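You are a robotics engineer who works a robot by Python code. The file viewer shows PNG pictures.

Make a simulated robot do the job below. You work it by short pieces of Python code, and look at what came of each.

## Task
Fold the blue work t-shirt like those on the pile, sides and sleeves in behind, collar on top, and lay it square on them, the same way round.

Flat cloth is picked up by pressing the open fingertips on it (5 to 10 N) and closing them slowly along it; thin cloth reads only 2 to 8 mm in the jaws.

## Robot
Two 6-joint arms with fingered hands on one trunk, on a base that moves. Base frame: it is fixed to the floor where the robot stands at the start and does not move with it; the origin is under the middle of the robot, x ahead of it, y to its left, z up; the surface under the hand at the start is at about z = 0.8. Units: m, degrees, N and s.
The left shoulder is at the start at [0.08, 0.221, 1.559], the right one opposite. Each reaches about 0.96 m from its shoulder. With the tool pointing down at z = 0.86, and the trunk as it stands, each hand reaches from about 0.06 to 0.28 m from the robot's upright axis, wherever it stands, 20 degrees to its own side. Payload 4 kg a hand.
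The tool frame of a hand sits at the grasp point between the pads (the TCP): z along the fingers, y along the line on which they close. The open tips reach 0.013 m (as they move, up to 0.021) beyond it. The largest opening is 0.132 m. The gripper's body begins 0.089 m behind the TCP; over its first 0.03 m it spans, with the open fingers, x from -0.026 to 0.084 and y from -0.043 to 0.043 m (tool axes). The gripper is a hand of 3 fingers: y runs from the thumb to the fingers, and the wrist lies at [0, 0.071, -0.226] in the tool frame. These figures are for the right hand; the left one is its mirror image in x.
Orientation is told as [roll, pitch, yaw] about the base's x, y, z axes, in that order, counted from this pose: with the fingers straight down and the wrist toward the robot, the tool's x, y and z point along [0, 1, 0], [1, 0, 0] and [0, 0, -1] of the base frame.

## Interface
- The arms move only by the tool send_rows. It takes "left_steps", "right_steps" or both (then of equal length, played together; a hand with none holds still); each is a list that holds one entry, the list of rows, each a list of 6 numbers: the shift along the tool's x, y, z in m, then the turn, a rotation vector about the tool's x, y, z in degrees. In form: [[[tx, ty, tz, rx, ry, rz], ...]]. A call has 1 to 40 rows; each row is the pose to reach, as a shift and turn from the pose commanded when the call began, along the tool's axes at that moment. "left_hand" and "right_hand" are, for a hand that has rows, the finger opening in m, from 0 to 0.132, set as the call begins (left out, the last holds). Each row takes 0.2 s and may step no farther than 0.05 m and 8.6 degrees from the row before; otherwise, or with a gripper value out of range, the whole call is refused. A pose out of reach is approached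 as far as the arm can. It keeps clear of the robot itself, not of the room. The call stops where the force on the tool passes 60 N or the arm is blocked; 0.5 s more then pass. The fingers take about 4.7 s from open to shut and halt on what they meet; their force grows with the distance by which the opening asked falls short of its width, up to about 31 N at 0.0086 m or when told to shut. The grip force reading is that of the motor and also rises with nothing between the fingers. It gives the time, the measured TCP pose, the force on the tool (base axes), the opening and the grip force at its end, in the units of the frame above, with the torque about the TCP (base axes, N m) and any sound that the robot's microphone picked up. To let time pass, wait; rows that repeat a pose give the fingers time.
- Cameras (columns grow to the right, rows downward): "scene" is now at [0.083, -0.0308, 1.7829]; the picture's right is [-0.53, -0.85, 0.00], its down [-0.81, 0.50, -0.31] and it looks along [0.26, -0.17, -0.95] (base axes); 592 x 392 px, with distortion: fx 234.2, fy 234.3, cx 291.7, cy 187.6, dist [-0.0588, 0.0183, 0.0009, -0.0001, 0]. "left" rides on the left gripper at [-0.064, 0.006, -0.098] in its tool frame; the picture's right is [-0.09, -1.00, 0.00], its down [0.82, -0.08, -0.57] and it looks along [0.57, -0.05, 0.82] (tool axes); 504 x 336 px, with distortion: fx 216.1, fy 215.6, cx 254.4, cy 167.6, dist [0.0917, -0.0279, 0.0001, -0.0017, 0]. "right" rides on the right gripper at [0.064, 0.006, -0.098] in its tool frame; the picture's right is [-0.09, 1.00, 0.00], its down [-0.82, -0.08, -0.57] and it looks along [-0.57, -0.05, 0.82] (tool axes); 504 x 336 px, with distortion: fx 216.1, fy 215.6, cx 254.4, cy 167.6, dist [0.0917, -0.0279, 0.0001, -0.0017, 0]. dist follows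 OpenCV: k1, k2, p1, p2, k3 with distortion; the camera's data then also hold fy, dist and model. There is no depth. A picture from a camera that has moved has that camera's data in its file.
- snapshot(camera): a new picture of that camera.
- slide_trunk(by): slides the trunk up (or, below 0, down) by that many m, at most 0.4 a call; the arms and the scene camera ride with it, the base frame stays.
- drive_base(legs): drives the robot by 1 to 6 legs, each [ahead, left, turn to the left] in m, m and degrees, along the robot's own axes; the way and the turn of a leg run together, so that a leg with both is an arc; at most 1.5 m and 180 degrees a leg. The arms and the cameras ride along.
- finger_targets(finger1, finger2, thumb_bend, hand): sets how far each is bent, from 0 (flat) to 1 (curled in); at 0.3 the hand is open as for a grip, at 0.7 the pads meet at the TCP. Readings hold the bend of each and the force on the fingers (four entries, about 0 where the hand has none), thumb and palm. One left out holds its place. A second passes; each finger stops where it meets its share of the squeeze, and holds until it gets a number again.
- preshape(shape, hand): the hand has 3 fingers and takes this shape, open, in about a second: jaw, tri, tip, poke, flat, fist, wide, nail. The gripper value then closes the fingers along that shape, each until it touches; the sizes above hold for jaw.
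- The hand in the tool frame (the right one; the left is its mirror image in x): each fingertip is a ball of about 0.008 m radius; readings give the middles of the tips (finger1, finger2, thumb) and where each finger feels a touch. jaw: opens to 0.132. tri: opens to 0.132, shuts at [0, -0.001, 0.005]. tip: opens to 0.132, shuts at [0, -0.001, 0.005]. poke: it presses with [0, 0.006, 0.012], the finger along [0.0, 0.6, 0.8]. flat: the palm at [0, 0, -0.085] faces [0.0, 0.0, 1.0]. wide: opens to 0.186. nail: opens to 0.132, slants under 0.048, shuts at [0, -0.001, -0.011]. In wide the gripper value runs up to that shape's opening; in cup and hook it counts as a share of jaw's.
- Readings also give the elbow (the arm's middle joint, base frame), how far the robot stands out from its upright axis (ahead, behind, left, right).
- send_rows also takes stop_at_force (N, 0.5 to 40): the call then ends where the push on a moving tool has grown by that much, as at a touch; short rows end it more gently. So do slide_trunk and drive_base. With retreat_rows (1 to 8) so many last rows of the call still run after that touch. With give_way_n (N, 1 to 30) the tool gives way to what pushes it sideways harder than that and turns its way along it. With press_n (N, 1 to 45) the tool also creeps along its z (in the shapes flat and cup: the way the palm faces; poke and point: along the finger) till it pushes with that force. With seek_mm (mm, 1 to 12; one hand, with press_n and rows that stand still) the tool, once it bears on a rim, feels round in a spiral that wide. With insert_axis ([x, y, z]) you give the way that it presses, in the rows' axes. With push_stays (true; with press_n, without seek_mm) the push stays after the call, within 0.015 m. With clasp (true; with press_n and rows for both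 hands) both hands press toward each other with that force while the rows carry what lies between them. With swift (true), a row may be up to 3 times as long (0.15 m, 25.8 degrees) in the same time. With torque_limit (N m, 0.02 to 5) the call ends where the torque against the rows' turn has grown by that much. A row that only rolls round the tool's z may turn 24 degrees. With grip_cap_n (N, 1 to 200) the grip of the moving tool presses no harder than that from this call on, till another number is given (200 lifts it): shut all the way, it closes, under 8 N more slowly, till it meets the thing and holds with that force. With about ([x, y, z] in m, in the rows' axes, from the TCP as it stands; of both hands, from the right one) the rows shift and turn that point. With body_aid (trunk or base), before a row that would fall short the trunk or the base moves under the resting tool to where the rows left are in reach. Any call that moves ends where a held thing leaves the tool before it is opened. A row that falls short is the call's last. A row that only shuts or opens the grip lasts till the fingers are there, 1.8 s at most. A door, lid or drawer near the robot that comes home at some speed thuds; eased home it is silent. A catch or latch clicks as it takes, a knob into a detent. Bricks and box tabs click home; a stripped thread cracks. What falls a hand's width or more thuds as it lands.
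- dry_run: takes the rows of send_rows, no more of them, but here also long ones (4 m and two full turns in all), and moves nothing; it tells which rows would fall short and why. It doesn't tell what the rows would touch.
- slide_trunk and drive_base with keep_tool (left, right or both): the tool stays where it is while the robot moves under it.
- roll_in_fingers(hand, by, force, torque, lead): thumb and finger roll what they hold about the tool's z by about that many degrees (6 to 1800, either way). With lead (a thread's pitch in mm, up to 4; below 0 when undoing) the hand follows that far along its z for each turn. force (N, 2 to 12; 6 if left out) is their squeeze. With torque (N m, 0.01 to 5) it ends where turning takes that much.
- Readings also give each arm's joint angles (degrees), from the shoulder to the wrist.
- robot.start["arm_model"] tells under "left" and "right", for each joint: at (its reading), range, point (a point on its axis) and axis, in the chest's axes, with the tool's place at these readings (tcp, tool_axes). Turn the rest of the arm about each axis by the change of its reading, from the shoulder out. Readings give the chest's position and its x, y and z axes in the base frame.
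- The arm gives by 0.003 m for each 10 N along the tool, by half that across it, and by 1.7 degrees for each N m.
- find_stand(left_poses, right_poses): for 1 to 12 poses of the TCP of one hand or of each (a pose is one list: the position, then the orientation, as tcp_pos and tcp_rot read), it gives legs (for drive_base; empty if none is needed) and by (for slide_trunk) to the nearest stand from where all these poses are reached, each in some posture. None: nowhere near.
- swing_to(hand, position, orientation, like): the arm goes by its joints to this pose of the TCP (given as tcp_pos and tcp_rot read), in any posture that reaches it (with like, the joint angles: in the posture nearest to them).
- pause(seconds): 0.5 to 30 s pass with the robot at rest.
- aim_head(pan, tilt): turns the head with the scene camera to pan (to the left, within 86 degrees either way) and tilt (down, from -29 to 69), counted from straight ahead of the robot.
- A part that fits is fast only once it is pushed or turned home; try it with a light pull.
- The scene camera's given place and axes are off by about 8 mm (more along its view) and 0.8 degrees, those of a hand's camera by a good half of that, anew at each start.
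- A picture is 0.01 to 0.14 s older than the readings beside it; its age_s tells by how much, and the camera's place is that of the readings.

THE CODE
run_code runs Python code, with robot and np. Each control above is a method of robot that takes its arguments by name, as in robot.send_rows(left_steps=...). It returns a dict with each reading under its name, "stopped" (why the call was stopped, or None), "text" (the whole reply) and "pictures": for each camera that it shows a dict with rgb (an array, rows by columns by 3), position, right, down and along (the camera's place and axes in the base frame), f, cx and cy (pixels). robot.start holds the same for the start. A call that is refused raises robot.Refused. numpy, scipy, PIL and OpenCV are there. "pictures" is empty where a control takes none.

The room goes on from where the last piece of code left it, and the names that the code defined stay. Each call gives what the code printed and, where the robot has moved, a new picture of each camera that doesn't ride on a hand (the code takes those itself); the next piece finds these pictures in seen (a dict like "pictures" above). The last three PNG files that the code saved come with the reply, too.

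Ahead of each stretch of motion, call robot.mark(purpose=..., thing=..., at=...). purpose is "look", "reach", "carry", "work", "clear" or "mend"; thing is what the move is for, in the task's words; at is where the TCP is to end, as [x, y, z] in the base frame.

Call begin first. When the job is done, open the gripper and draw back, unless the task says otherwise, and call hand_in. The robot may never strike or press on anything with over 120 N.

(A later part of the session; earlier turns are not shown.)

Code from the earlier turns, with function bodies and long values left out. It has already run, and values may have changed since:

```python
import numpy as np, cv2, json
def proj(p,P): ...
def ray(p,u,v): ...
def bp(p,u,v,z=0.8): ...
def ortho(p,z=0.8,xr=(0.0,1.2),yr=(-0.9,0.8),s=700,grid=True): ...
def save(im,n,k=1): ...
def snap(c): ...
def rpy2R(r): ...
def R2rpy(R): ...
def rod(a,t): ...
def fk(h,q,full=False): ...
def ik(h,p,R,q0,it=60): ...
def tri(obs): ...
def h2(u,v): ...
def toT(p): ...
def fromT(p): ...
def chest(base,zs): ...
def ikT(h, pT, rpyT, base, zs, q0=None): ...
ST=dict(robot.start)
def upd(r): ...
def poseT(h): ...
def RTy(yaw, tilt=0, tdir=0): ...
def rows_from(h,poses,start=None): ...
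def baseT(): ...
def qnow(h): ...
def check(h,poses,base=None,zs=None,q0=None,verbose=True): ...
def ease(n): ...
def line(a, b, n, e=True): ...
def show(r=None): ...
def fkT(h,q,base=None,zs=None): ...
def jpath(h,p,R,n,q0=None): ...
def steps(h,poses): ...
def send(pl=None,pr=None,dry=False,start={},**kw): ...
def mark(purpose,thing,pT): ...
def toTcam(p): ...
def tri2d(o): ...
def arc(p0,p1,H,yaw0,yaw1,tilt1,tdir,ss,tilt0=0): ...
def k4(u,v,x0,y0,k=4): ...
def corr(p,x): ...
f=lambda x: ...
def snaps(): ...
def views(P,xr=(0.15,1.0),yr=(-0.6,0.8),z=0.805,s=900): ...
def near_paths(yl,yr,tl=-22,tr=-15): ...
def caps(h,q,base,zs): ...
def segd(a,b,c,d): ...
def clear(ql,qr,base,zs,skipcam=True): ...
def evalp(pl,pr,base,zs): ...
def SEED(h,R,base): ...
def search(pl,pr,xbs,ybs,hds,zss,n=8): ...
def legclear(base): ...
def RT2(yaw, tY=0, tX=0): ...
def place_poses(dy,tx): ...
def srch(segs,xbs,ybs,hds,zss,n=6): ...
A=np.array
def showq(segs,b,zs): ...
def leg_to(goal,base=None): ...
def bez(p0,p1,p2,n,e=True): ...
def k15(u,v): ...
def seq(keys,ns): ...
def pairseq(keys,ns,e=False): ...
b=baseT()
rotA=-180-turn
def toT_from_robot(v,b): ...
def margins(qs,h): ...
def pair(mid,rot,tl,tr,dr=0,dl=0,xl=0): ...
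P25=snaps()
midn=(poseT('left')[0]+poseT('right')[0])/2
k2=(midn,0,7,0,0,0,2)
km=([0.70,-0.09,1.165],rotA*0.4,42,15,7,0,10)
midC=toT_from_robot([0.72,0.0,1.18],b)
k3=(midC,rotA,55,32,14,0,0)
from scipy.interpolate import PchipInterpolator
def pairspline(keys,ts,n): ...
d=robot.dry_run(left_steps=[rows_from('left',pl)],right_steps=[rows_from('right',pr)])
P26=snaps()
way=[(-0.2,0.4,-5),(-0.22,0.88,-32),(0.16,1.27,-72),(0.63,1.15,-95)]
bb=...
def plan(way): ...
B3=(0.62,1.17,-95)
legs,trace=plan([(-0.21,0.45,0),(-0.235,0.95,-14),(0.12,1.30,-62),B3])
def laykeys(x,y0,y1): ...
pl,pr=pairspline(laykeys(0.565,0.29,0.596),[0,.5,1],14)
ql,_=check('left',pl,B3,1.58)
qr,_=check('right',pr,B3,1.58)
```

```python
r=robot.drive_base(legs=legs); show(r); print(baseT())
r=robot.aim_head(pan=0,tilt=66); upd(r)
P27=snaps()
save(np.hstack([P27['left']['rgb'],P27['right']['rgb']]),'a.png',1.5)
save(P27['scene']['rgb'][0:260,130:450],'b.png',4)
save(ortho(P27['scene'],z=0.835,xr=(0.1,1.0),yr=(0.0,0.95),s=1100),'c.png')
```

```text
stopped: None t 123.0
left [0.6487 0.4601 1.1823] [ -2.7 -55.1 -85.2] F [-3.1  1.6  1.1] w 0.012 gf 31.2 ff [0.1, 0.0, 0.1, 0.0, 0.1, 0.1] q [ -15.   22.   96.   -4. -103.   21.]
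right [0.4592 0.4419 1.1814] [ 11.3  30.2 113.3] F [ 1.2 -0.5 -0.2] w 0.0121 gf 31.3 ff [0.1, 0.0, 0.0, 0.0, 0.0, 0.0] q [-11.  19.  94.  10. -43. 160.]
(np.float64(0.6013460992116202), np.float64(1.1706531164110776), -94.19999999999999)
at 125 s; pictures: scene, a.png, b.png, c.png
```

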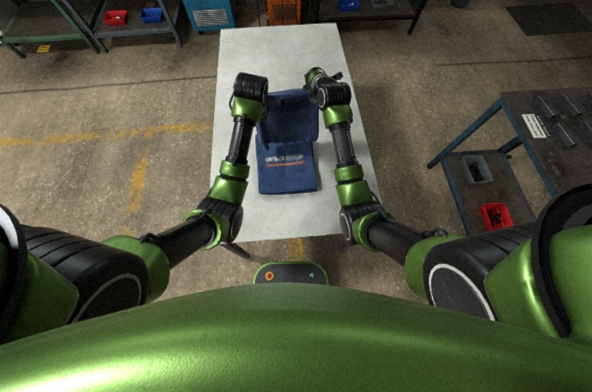

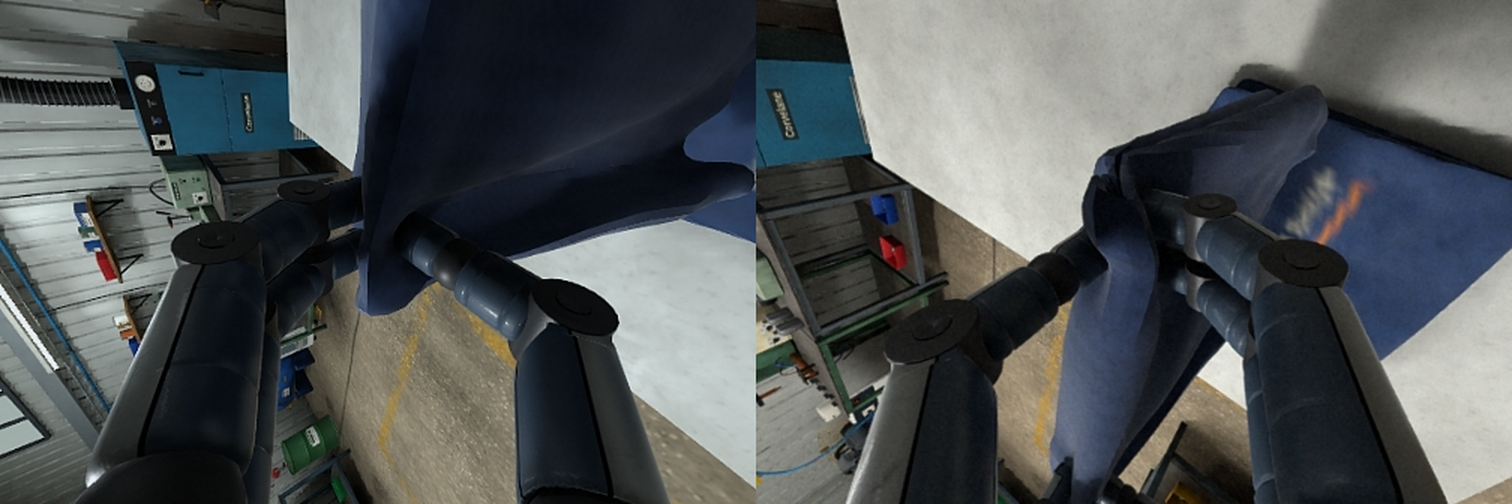

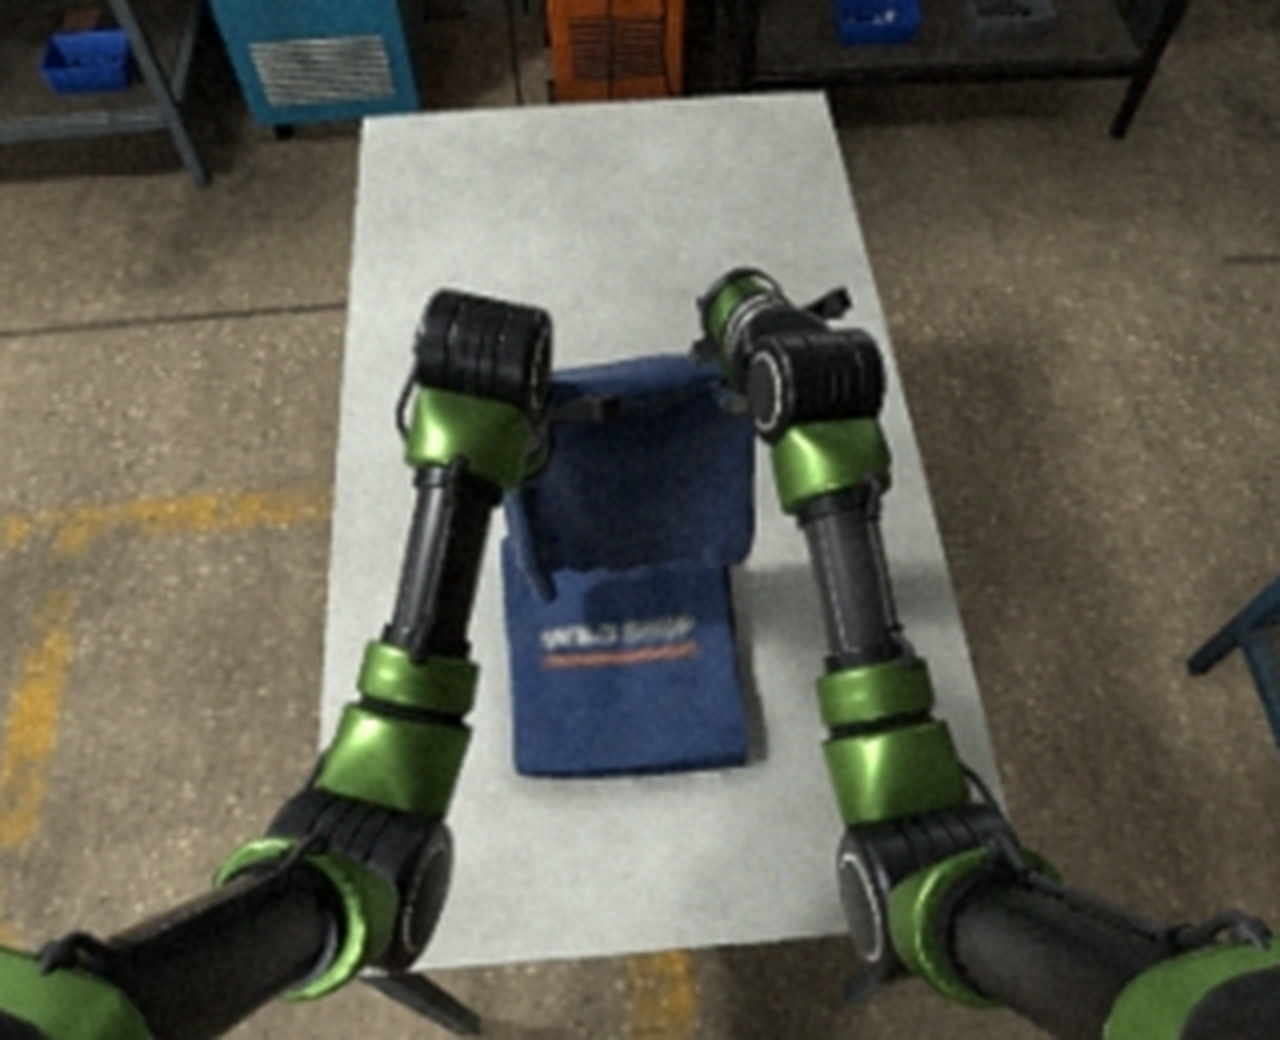

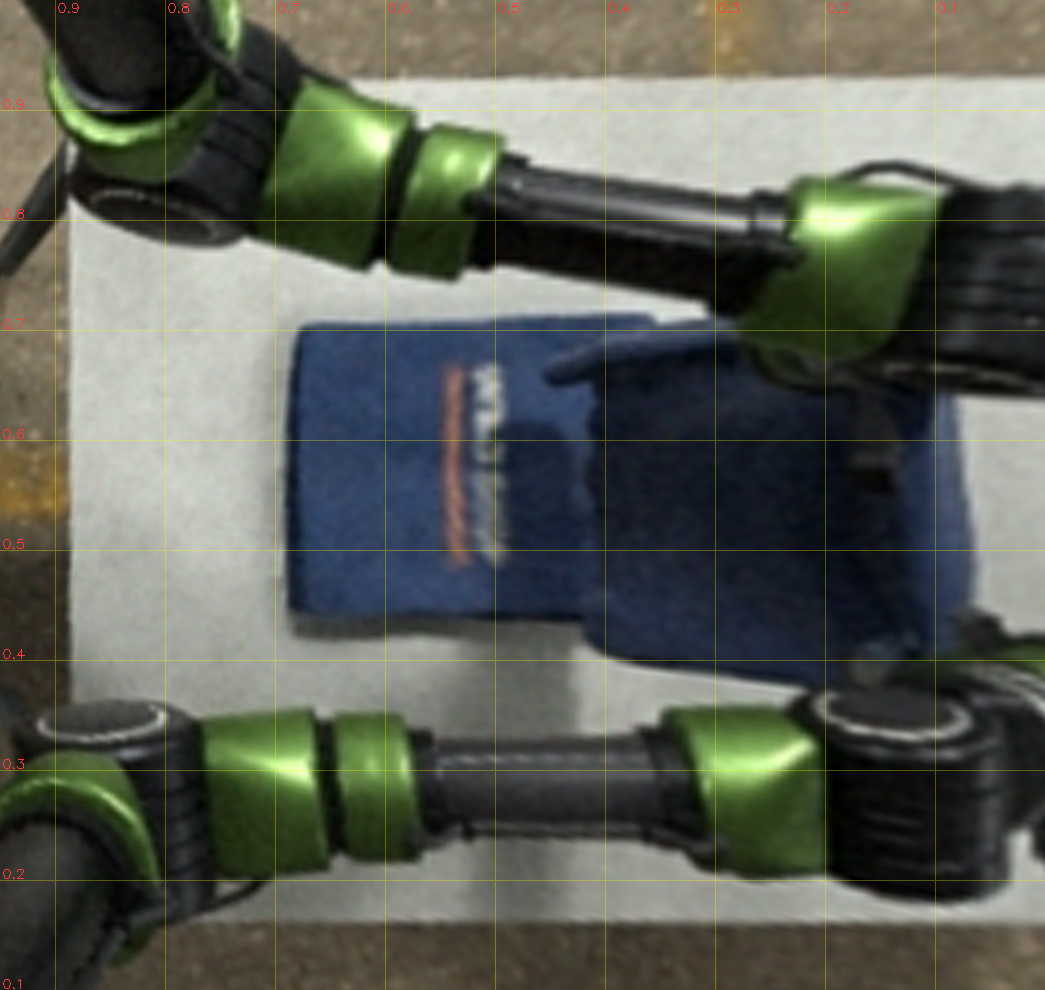

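```python
def pairT(x,y,z,tl,tr,dy=0.0,dz=0.0,yl=-88,yr=-251):
    return (A([x+0.0945,y-dy,z-dz]),RT2(yl,-tl)),(A([x-0.0945,y+dy,z+dz]),RT2(yr,-tr))
def spl(keys,ts,n,e=True):
    f=PchipInterpolator(ts,A(keys,float)); L_,R_=[],[]
    for v in f(ease(n) if e else np.arange(1,n+1)/n):
        l,r=pairT(*v); L_.append(l);R_.append(r)
    return L_,R_
print(R2rpy(poseT('left')[1]),R2rpy(pairT(0.554,0.451,1.18,55,32)[0][1]),R2rpy(poseT('right')[1]),R2rpy(pairT(0.554,0.451,1.18,55,32,yr=-250)[1][1]))
b=baseT()
ka=[0.554,0.451,1.182,55,32,-0.009,0,-87,-250]; kb=[0.571,0.255,1.18,55,30,0,0.004,-88,-253]
pl,pr=spl([ka,kb],[0,1],12); ql,_=check('left',pl);qr,_=check('right',pr)
for zs in [1.52]:
    kb2=list(kb); kb2[2]-=1.58-zs
    pl2,pr2=spl([kb2,[0.571,0.38,1.0,42,20,0.003,0.002,-88,-254],[0.571,0.51,0.895,32,18,0.006,0,-88,-255],[0.571,0.605,0.875,28,18,0.006,0,-88,-255]],[0,0.4,0.78,1],20)
    check('left',pl2,b,zs,ql[-1]);check('right',pr2,b,zs,qr[-1])
    pl3,pr3=spl([[0.571,0.605,0.875,28,18,0.006,0,-88,-255],[0.571,0.70,0.875,15,5,0.006,0,-88,-250]],[0,1],5)
    check('left',pl3,b,zs,ql[-1]);check('right',pr3,b,zs,qr[-1])
save(ortho(P27['right'],z=0.835,xr=(0.35,0.8),yr=(0.25,0.75),s=1600),'a.png')
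```

```text
[ -2.8 -55.  -85.1] [ -2.8533548  -54.95018421 -86.51598995] [ 11.3  30.1 113.3] [ 12.06364868  29.86520697 113.2283245 ]
left maxerr 0.0053 min [ -14.   23.    6.   -3. -101.   14.] max [ -8.  70.  93.  -2. -61.  20.] end [ -8.  70.   6.  -2. -61.  14.] maxstep 19.5
right maxerr 0.0047 min [-11.  21.  12.   9. -42. 140.] max [-11.  65.  90.  30.  -9. 160.] end [-11.  65.  12.  30.  -9. 140.] maxstep 12.5
left maxerr 0.0019 min [-15.  12.  13.  -2. -98.  14.] max [ -8.  66.  75.   5. -64.  21.] end [-15.  12.  75.   5. -98.  21.] maxstep 7.4
right maxerr 0.7803 min [ -17.   -0.    2.   -3. -113. -172.] max [  2.  95.  84.  73.  -6. 142.] end [ -17.   -0.   84.   -3.  -26. -172.] maxstep 276.7
left maxerr 0.7306 min [ -16.    6.    2. -164.  104. -158.] max [ -5.  70.  84. -69. 115. -63.] end [ -16.    6.   84. -164.  113. -155.] maxstep 94.9
right maxerr 0.0219 min [-18.  -8.  86.  -1. -43. 171.] max [-17.  -2.  96.   5. -29. 172.] end [-18.  -8.  96.   5. -43. 171.] maxstep 4.3
at 125 s; pictures: a.png
```

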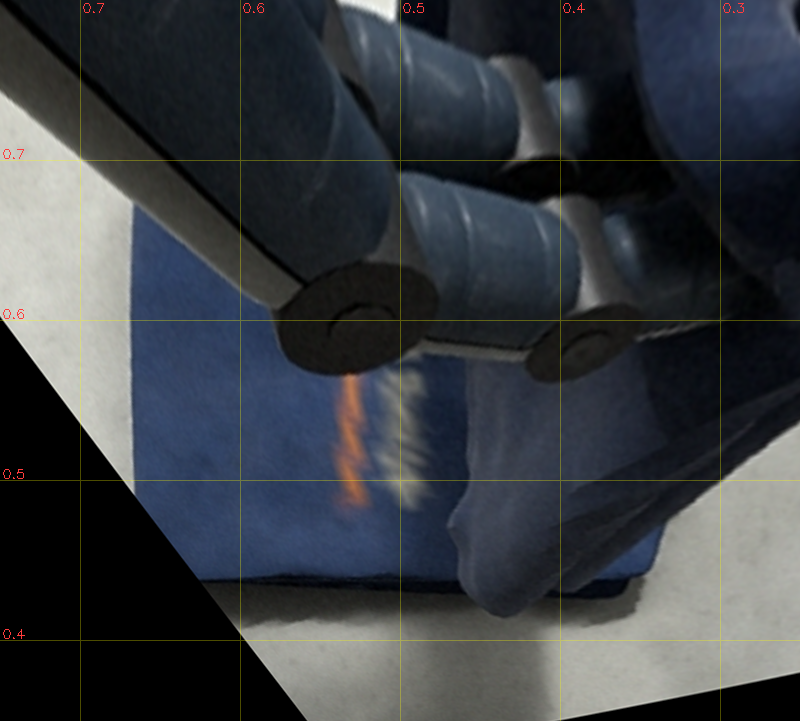

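```python
kb=[0.571,0.265,1.235,55,25,0,0.004,-88,-251]
pl,pr=spl([ka,kb],[0,1],12); ql,_=check('left',pl);qr,_=check('right',pr)
for zs in [1.47]:
    kb2=list(kb); kb2[2]-=1.58-zs
    LK=[kb2,[0.571,0.39,1.0,45,20,0.003,0.002,-88,-251],[0.571,0.515,0.895,36,18,0.006,0,-88,-251],[0.571,0.605,0.875,32,18,0.006,0,-88,-251]]
    pl2,pr2=spl(LK,[0,0.4,0.78,1],20)
    q1,_=check('left',pl2,b,zs,ql[-1]);q2,_=check('right',pr2,b,zs,qr[-1])
    pl3,pr3=spl([LK[-1],[0.571,0.70,0.875,22,5,0.006,0,-88,-243]],[0,1],5)
    check('left',pl3,b,zs,q1[-1]);check('right',pr3,b,zs,q2[-1])
```

```text
left maxerr 0.0000 min [ -14.   24.   39.   -3. -102.   14.] max [ -8.  58.  93.  -2. -82.  20.] end [ -8.  58.  39.  -2. -82.  14.] maxstep 6.3
right maxerr 0.0001 min [-11.  22.  31.   9. -43. 157.] max [-11.  62.  91.  13. -29. 161.] end [-11.  62.  31.  13. -29. 157.] maxstep 7.4
left maxerr 0.0002 min [ -15.    9.   41.   -2. -103.   14.] max [ -8.  56.  87.   4. -83.  22.] end [ -15.    9.   87.    4. -103.   22.] maxstep 3.1
right maxerr 0.0000 min [-17.  -1.  35.   3. -40. 158.] max [-11.  59.  93.  12. -31. 169.] end [-17.  -1.  93.   3. -35. 169.] maxstep 4.6
left maxerr 0.0000 min [ -18.    1.   88.    5. -115.   22.] max [ -16.    8.   97.    9. -105.   26.] end [ -18.    1.   97.    9. -115.   26.] maxstep 2.9
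right maxerr 0.0000 min [-17.  -8.  95.   5. -53. 162.] max [-17.  -3. 105.  11. -38. 168.] end [-17.  -8. 105.  11. -53. 162.] maxstep 4.5
at 125 s; pictures: none, as the robot has not moved
```

```python
mark('carry','folded blue work t-shirt onto the pile',[0.4765,0.611,0.875])
r=send(pl,pr)
r=robot.slide_trunk(by=-0.11); show(r); print(ST['chest position'])
P28=snaps()
def views2(P,z=0.835):
    save(np.hstack([P['left']['rgb'],P['right']['rgb']]),'a.png',1.5)
    save(P['scene']['rgb'][20:240,170:410],'b.png',4.5)
    save(ortho(P['scene'],z=z,xr=(0.33,0.82),yr=(0.15,0.8),s=1600),'c.png')
views2(P28)
```

```text
stopped: None t 128.8
left [0.6657 0.2646 1.2312] [ -3.2 -54.7 -86.3] F [-3.1  2.2  1.9] w 0.012 gf 30.8 ff [0.1, 0.0, 0.0, 0.2, 0.0, 0.0] q [ -8.  56.  44.  -2. -85.  14.]
right [0.4767 0.2648 1.2394] [  8.9  23.6 110.7] F [ 1.  -0.3 -0.9] w 0.0121 gf 31.1 ff [0.0, 0.0, 0.1, 0.1, 0.0, 0.1] q [-11.  58.  39.  10. -33. 160.]
stopped: None t 130.9
left [0.6653 0.2656 1.1218] [ -3.2 -54.7 -86.3] F [-2.4  1.7  1.6] w 0.012 gf 30.8 ff [0.0, 0.1, 0.0, 0.1, 0.1, 0.0] q [ -8.  56.  44.  -2. -85.  14.]
right [0.477  0.2657 1.1297] [  8.9  23.6 110.7] F [ 1.  -0.5 -0.8] w 0.0121 gf 30.8 ff [0.0, 0.0, 0.0, 0.0, 0.0, 0.0] q [-11.  58.  39.  10. -33. 160.]
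[0.9548, 0.8955, 1.4696]
at 131 s; pictures: scene, a.png, b.png, c.png
```

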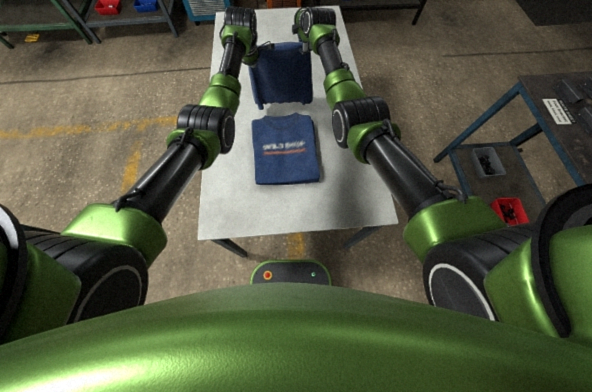

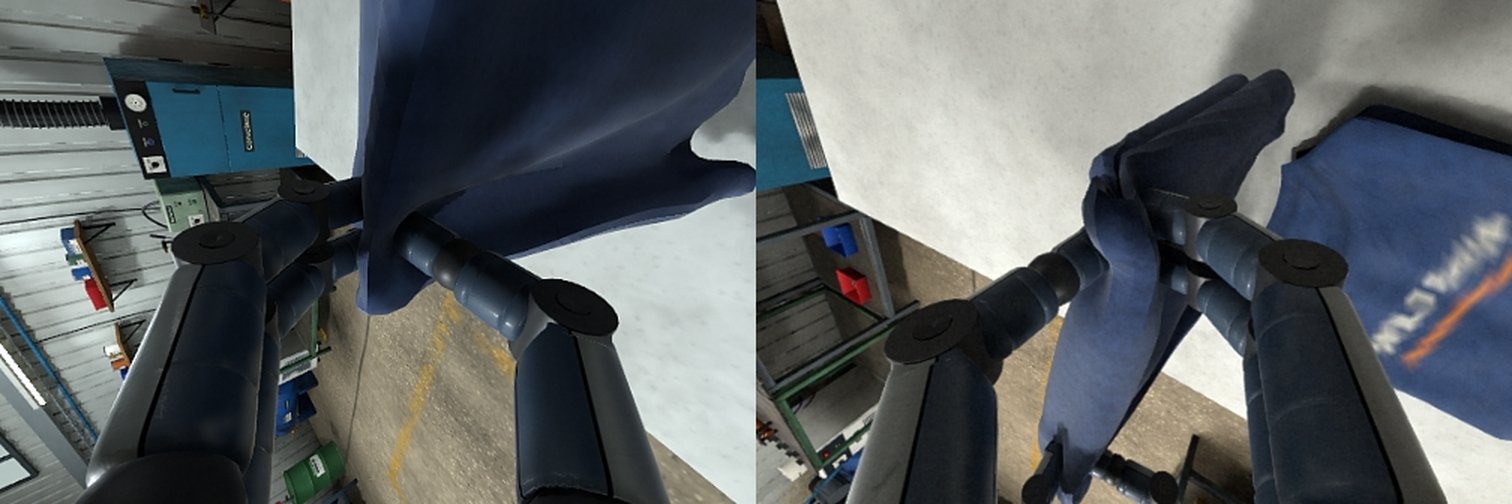

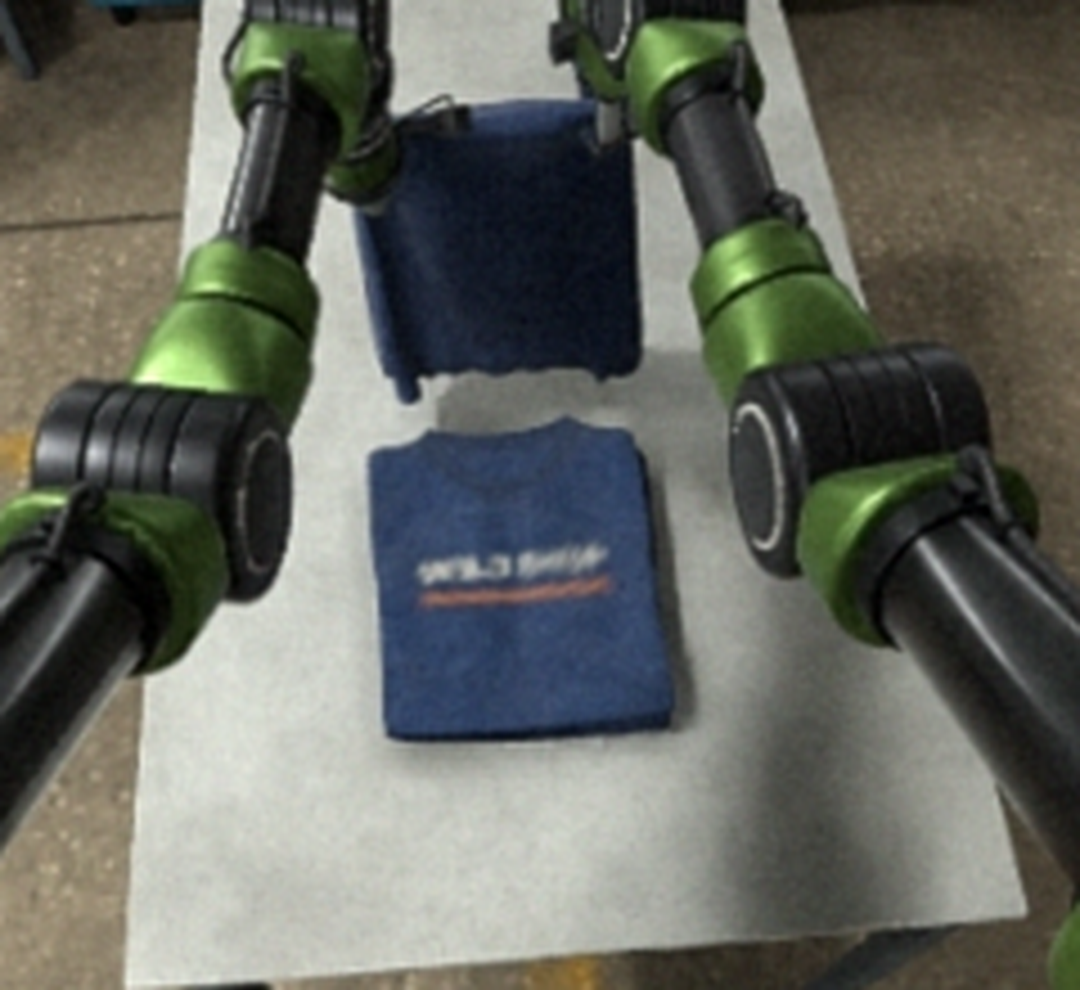

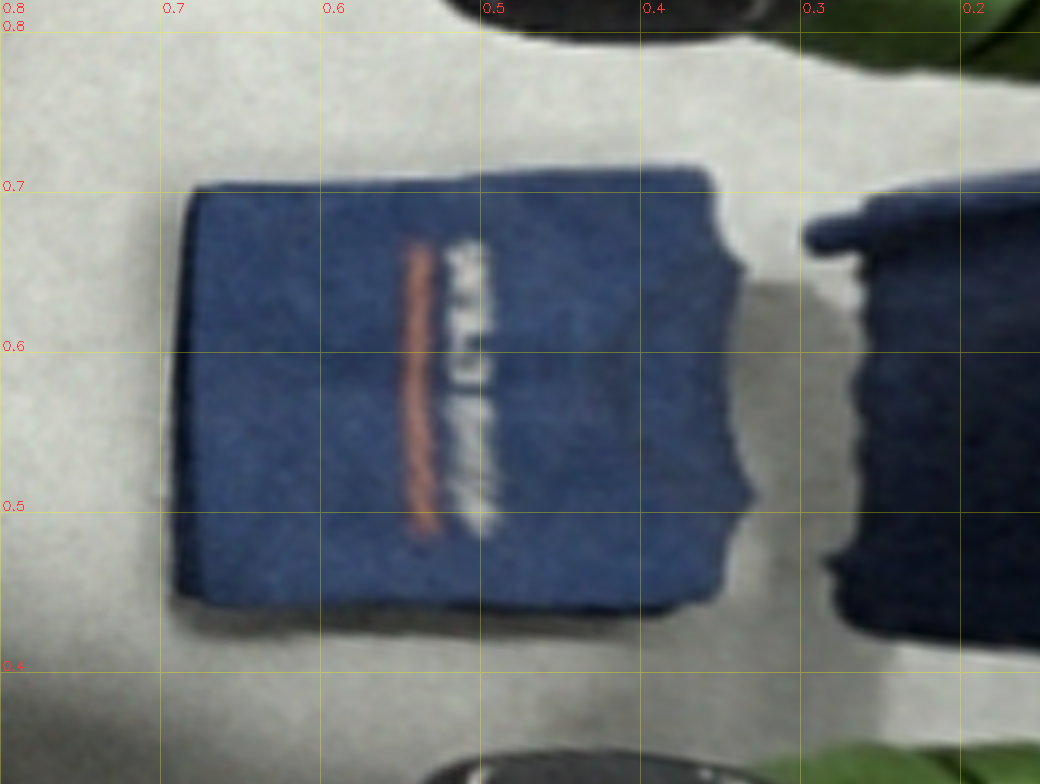

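```python
k_0=[0.571,0.2655,1.1255,55,25,0,0.004,-88,-251]
LK=[k_0,[0.572,0.39,1.0,45,20,0.003,0.002,-88,-251],[0.572,0.50,0.91,37,18,0.006,0,-88,-250],[0.572,0.56,0.888,34,18,0.006,0,-88,-250]]
pl,pr=spl(LK,[0,0.45,0.83,1],24)
check('left',pl);check('right',pr); print(steps('left',pl))
r=send(pl,pr)
P29=snaps(); views2(P29,0.85)
```

```text
left maxerr 0.0002 min [ -14.   15.   41.   -2. -101.   14.] max [ -8.  56.  81.   3. -83.  20.] end [ -14.   15.   81.    3. -101.   20.] maxstep 2.3
right maxerr 0.0002 min [-15.   5.  35.   6. -40. 158.] max [-11.  59.  88.  12. -31. 166.] end [-15.   5.  88.   6. -36. 166.] maxstep 3.4
(np.float64(0.01938237160689198), np.float64(1.1338736830520513))
stopped: None t 138.1
left [0.667  0.5531 0.8858] [ -0.9 -34.4 -88.1] F [-2.4  0.5  2. ] w 0.0119 gf 31.6 ff [0.0, 0.1, 0.0, 0.1, 0.0, 0.1] q [ -14.   14.   82.    2. -101.   20.]
right [0.477  0.5655 0.8877] [  6.1  16.7 111.1] F [ 1.5 -0.6 -0.2] w 0.0121 gf 31.0 ff [0.0, 0.0, 0.0, 0.0, 0.0, 0.0] q [-15.   5.  89.   6. -37. 165.]
at 138 s; pictures: scene, a.png, b.png, c.png
```

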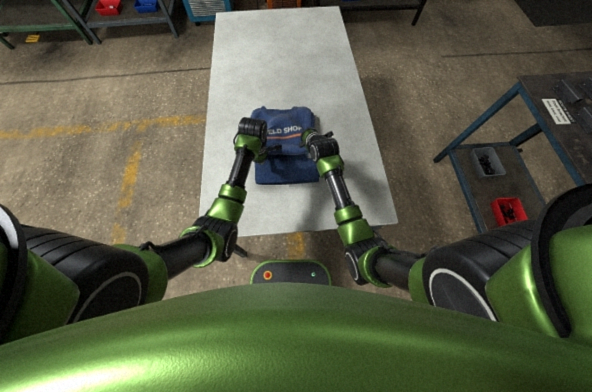

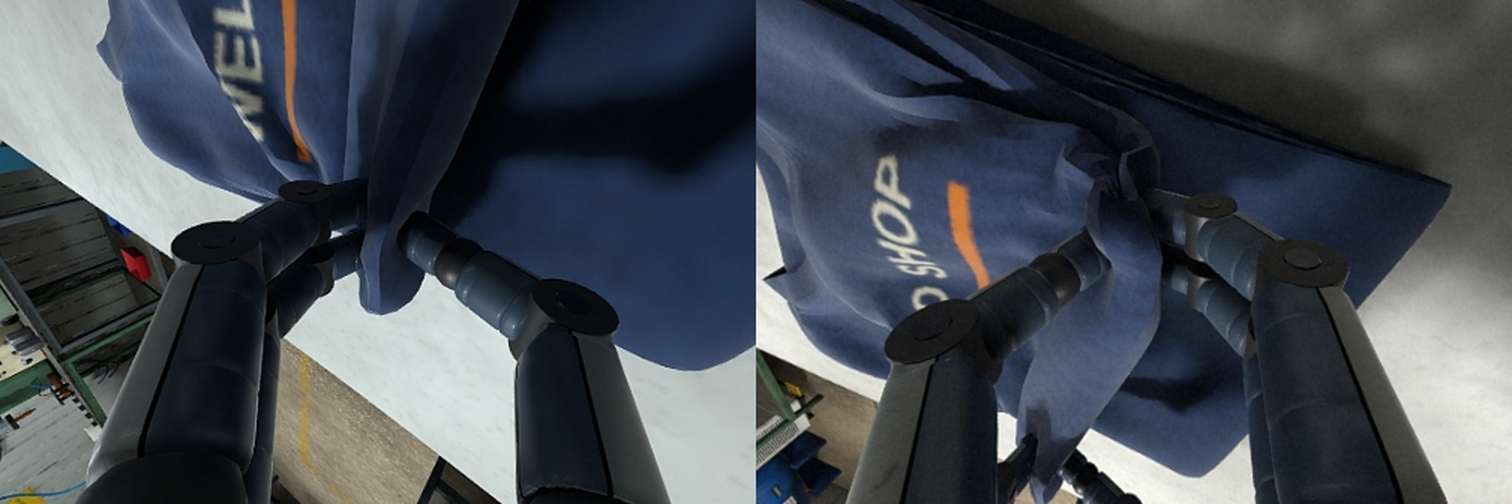

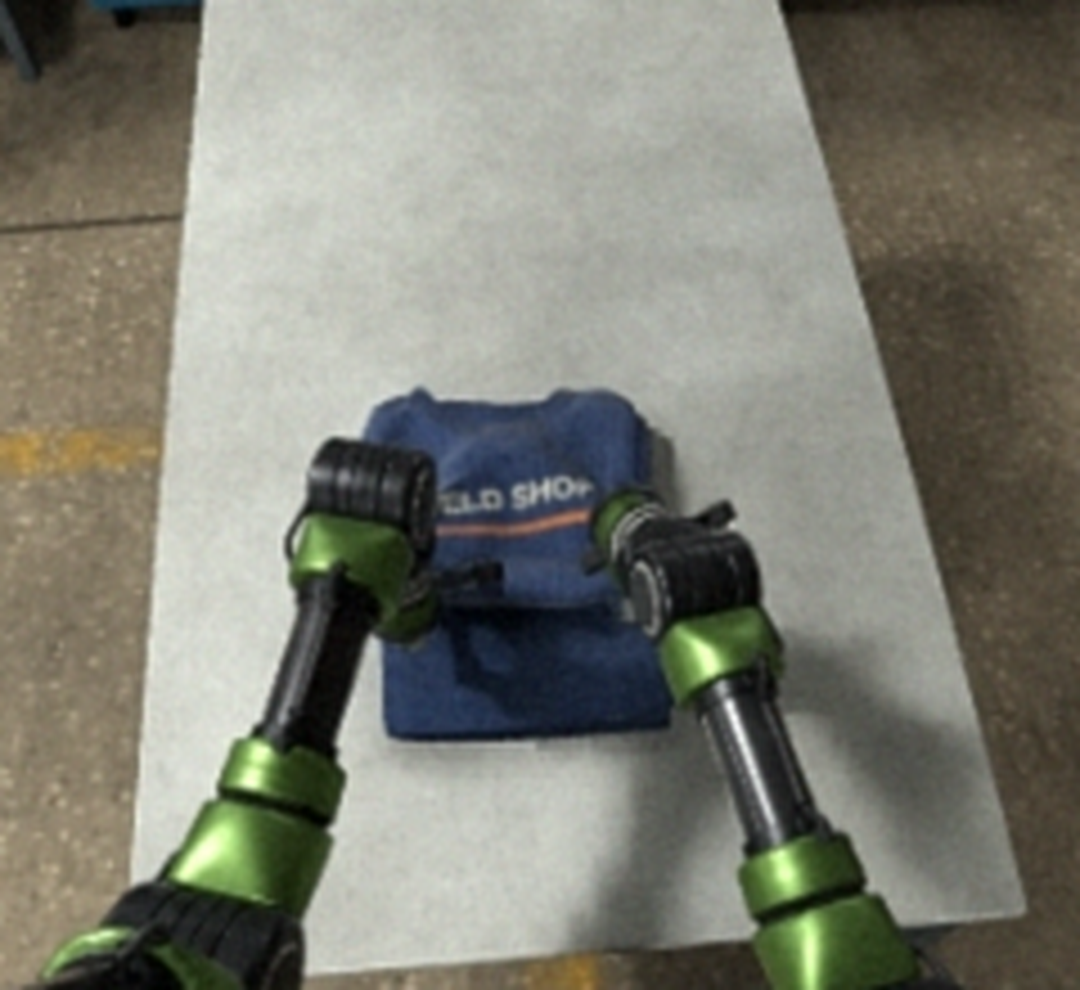

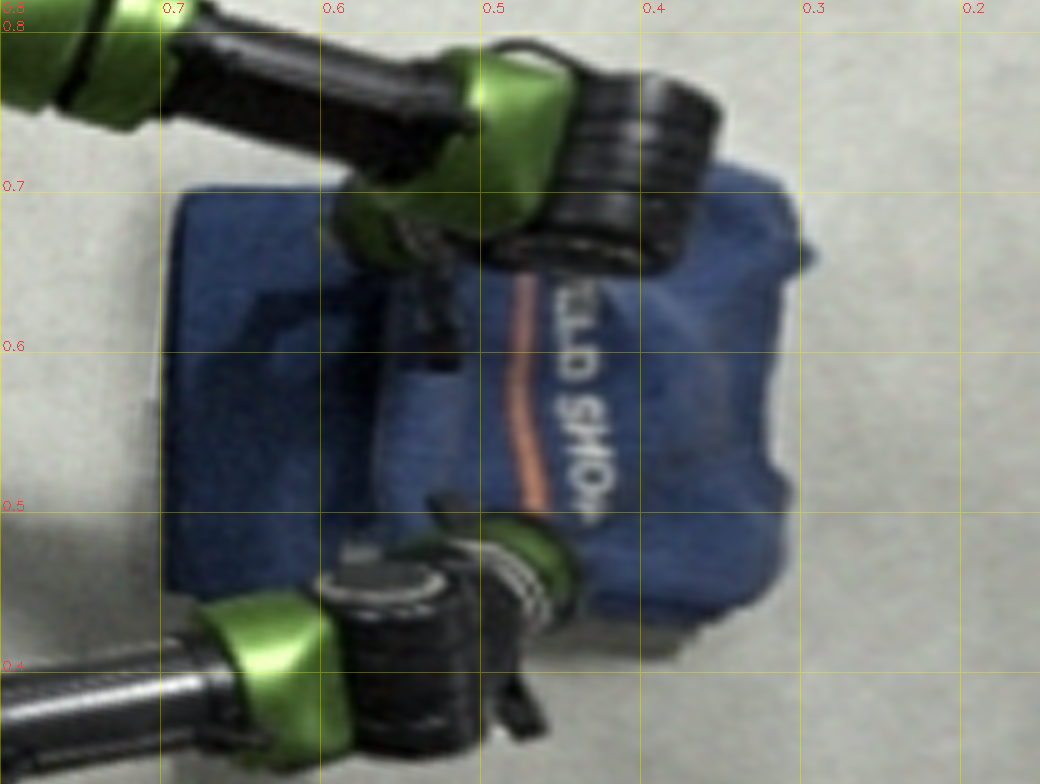

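```python
for zs in [1.47,1.53,1.58]:
    for y,tl,tr,yl in [(0.603,25,12,-88),(0.63,12,5,-88),(0.70,8,0,-88),(0.70,8,0,-65),(0.70,15,0,-88)]:
        l,r_=pairT(0.572,y,0.868,tl,tr,0.006,0,yl,-246)
        q1,e1=ikT('left',*l,b,zs,qnow('left')); q2,e2=ikT('right',*r_,b,zs,qnow('right'))
        print(zs,y,tl,yl,np.round(q1),round(e1,3),np.round(q2),round(e2,3))
print('pile corner',tri([(P29['right'],*k15(1452-756,187)),(P29['scene'],*k4(668,708,170,20,4.5))]))
for z in [0.83,0.835,0.84]: print(z,bp(P29['right'],*k15(1452-756,187),z))
save(np.hstack([ortho(P29['left'],z=0.835,xr=(0.35,0.8),yr=(0.25,0.75),s=1400),ortho(P29['right'],z=0.835,xr=(0.35,0.8),yr=(0.25,0.75),s=1400)]),'a.png')
```

```text
1.47 0.603 25 -88 [ -14.   14.   80.    6. -108.   21.] 0.0 [-15.   2.  90.  10. -42. 161.] 0.0
1.47 0.63 12 -88 [ -13.   18.   75.   11. -115.   22.] 0.023 [-15.   2.  93.  10. -51. 163.] 0.0
1.47 0.7 8 -88 [ -15.   10.   86.   14. -115.   26.] 0.062 [-17.  -6. 102.   9. -57. 166.] 0.0
1.47 0.7 8 -65 [ -12.    7.   88.   26. -115.   48.] 0.014 [-17.  -6. 102.   9. -57. 166.] 0.0
1.47 0.7 15 -88 [ -16.    5.   91.   11. -115.   26.] 0.028 [-17.  -6. 102.   9. -57. 166.] 0.0
1.53 0.603 25 -88 [-14.  15.  68.   6. -97.  20.] 0.0 [-15.   4.  79.  13. -32. 157.] 0.0
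1.53 0.63 12 -88 [ -13.   20.   62.   10. -108.   20.] 0.0 [-15.   3.  81.  12. -41. 160.] 0.0
1.53 0.7 8 -88 [ -15.   11.   74.   12. -115.   23.] 0.0 [-17.  -5.  91.  10. -47. 164.] 0.0
1.53 0.7 8 -65 [ -12.    8.   77.   24. -108.   43.] 0.0 [-17.  -5.  91.  10. -47. 164.] 0.0
1.53 0.7 15 -88 [ -16.    6.   80.   10. -110.   24.] 0.0 [-17.  -5.  91.  10. -47. 164.] 0.0
1.58 0.603 25 -88 [-14.  18.  55.   6. -87.  19.] 0.0 [-15.   6.  66.  18. -23. 152.] 0.0
1.58 0.63 12 -88 [-13.  24.  47.   9. -97.  18.] 0.0 [-15.   5.  70.  15. -32. 157.] 0.0
1.58 0.7 8 -88 [ -15.   13.   62.   12. -105.   21.] 0.0 [-17.  -3.  80.  12. -39. 162.] 0.0
1.58 0.7 8 -65 [ -12.   11.   65.   23. -100.   39.] 0.0 [-17.  -3.  80.  12. -39. 162.] 0.0
1.58 0.7 15 -88 [ -16.    8.   69.   10. -101.   22.] 0.0 [-17.  -3.  80.  12. -39. 162.] 0.0
pile corner (array([0.44126156, 0.66806239, 0.82478457]), [array([-7.5,  5.1]), array([1. , 0.2])])
0.83 [0.43667472 0.66636475 0.83      ]
0.835 [0.43593844 0.6635631  0.835     ]
0.84 [0.43520216 0.66076146 0.84      ]
at 138 s; pictures: a.png
```

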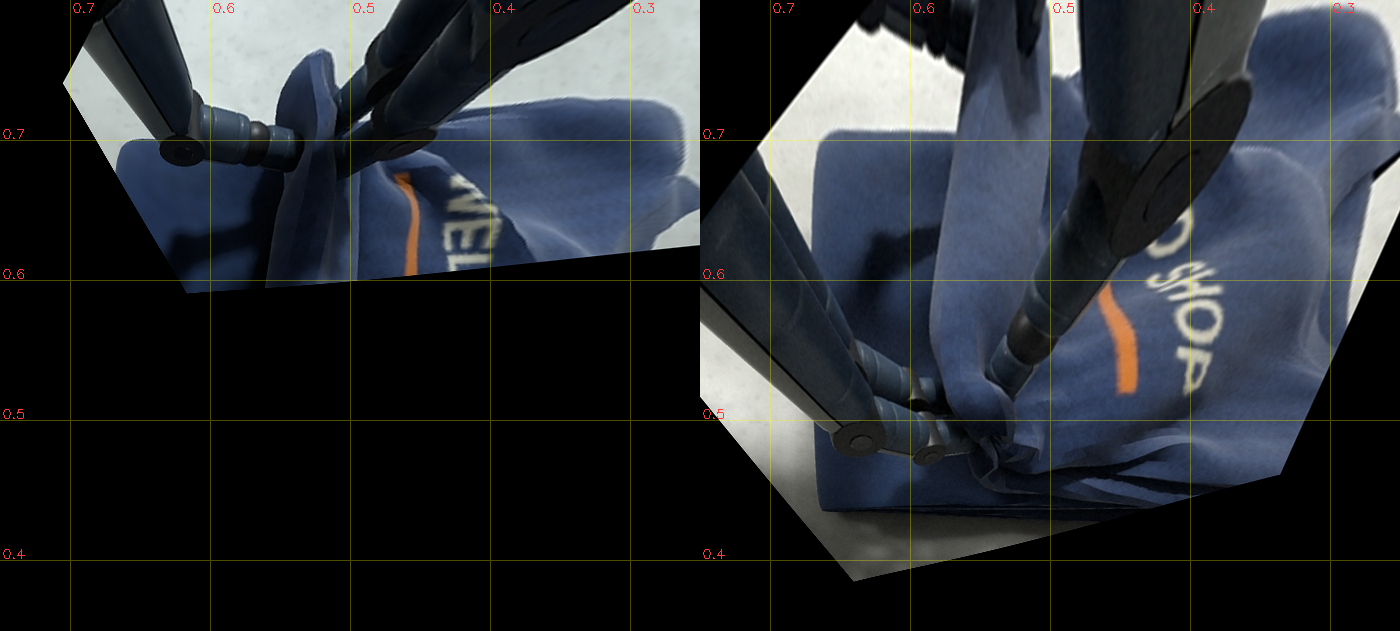

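```python
r=robot.slide_trunk(by=0.09,keep_tool='both'); show(r); print(ST['chest position'])
pl,pr=spl([[0.572,0.5595,0.887,34,18,0.006,0,-88,-250],[0.571,0.602,0.866,28,18,0.006,0,-88,-252]],[0,1],8)
check('left',pl);check('right',pr)
r=send(pl,pr)
P30=snaps(); views2(P30,0.85)
```

```text
stopped: None t 140.2
left [0.6666 0.5525 0.8859] [ -0.9 -34.4 -88.1] F [-1.6  0.4  1.5] w 0.0119 gf 30.7 ff [0.1, 0.1, 0.1, 0.0, 0.0, 0.1] q [-14.  17.  63.   2. -85.  19.]
right [0.4774 0.5658 0.8875] [  6.1  16.8 111.1] F [ 0.3 -0.8 -0.4] w 0.0121 gf 31.0 ff [0.1, 0.1, 0.1, 0.0, 0.0, 0.1] q [-15.   8.  70.  10. -21. 161.]
[0.9555, 0.8978, 1.5602]
left maxerr 0.0001 min [-14.  15.  62.   3. -89.  19.] max [-14.  17.  62.   5. -85.  20.] end [-14.  15.  62.   5. -89.  20.] maxstep 0.6
right maxerr 0.0001 min [-17.   3.  69.   4. -20. 161.] max [-15.   8.  72.  10. -17. 169.] end [-17.   3.  72.   4. -17. 169.] maxstep 1.3
stopped: None t 142.4
left [0.6648 0.5945 0.8692] [ -1.2 -28.4 -87.6] F [-1.4 -1.8  5.6] w 0.0116 gf 31.0 ff [0.1, 0.0, 0.0, 0.0, 0.0, 0.0] q [-15.  14.  65.   5. -89.  20.]
right [0.476  0.6075 0.8676] [  6.   17.4 109.1] F [ 1.  -2.3  2.1] w 0.0123 gf 31.2 ff [0.1, 0.0, 0.1, 0.0, 0.0, 0.0] q [-17.   2.  73.   3. -17. 170.]
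at 142 s; pictures: scene, a.png, b.png, c.png
```

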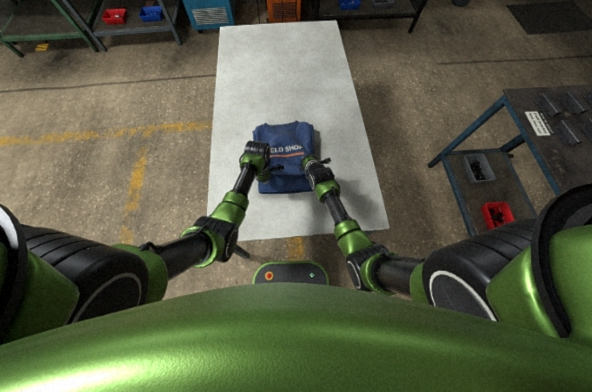

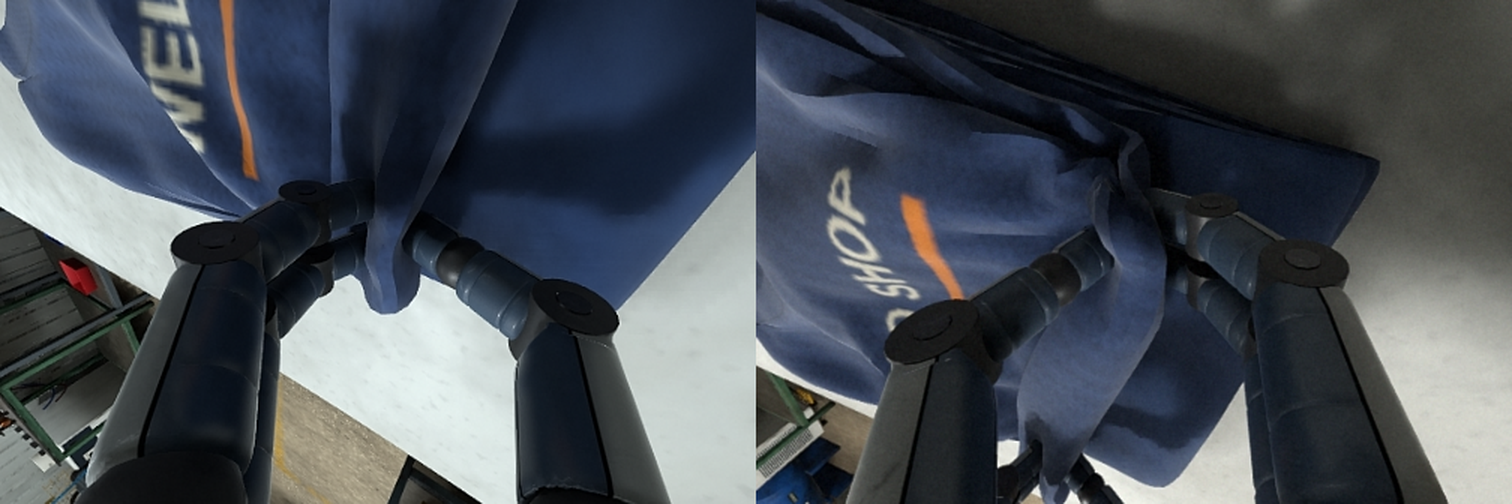

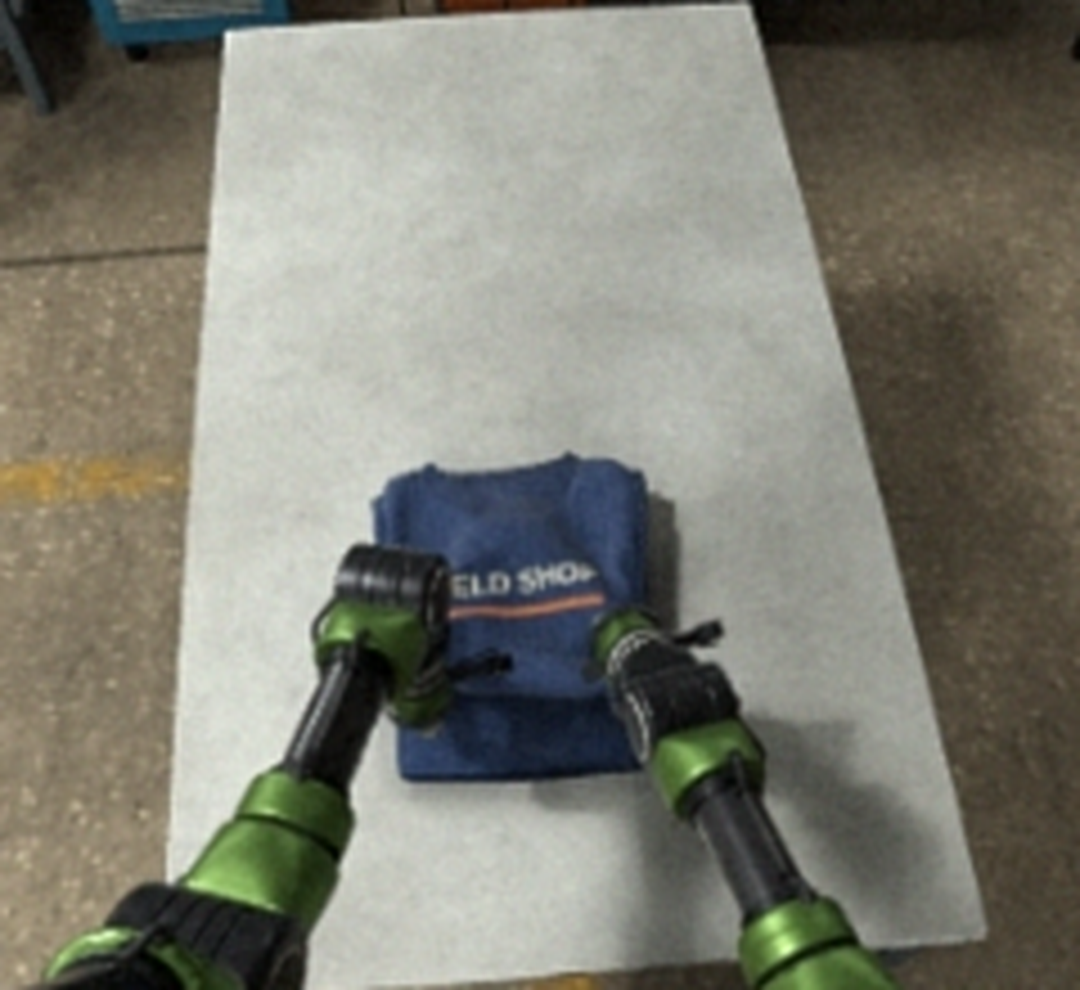

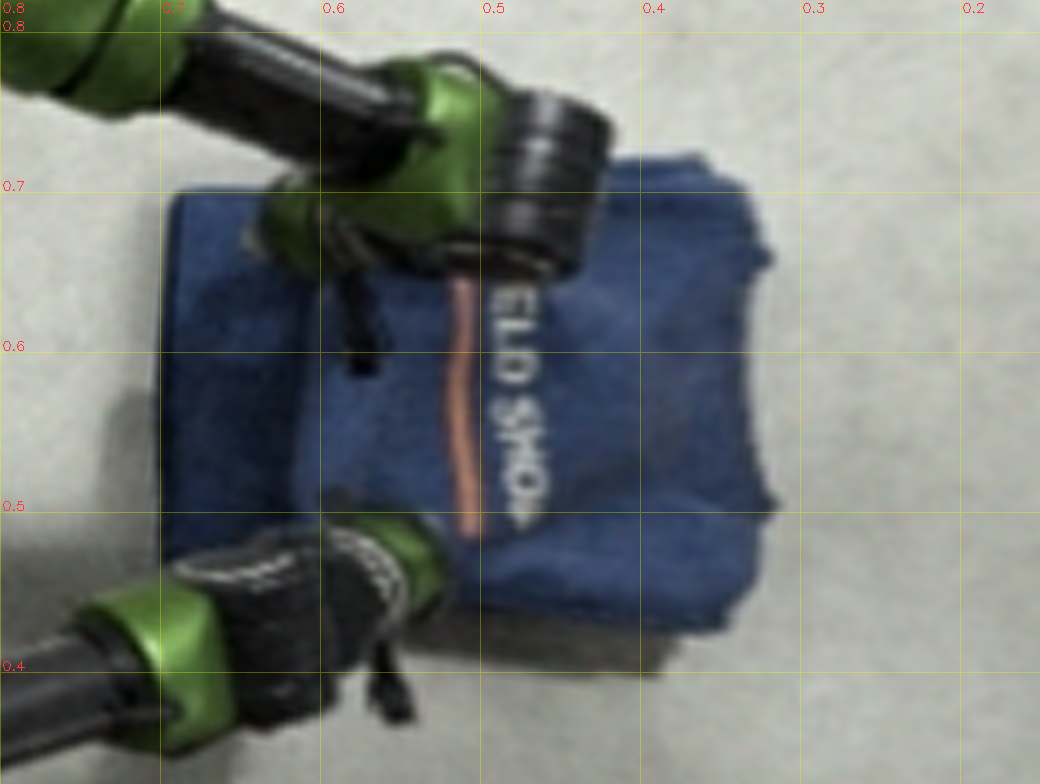

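```python
mark('clear','folded blue work t-shirt',[0.4765,0.706,0.875])
pl,pr=spl([[0.5705,0.601,0.8685,28,18,0.0065,0,-88,-251],[0.571,0.612,0.874,23,14,0.005,0,-88,-250],[0.571,0.632,0.877,14,8,0.003,0,-88,-248]],[0,0.35,1],8,False)
check('left',pl);check('right',pr)
r=send(pl,pr,left_hand=0.045,right_hand=0.045)
P31=snaps(); views2(P31,0.85)
```

```text
left maxerr 0.0001 min [ -14.   15.   60.    6. -103.   20.] max [-14.  18.  63.   9. -91.  20.] end [ -14.   18.   60.    9. -103.   20.] maxstep 2.1
right maxerr 0.0001 min [-16.   2.  73.   7. -33. 162.] max [-16.   2.  78.  10. -20. 165.] end [-16.   2.  78.  10. -33. 162.] maxstep 2.4
stopped: None t 144.6
left [0.6665 0.6303 0.8745] [ -0.5 -13.7 -87.7] F [-0.5  0.5  0.1] w 0.0467 gf 0.0 ff [0.0, 0.1, 0.0, 0.0, 0.1, 0.0] q [ -14.   18.   61.    9. -103.   20.]
right [0.4768 0.6355 0.8762] [  2.5   7.3 111.8] F [ 0.6 -0.7 -0.4] w 0.0465 gf 0.1 ff [0.0, 0.0, 0.1, 0.1, 0.0, 0.1] q [-16.   2.  79.  10. -34. 163.]
at 145 s; pictures: scene, a.png, b.png, c.png
```

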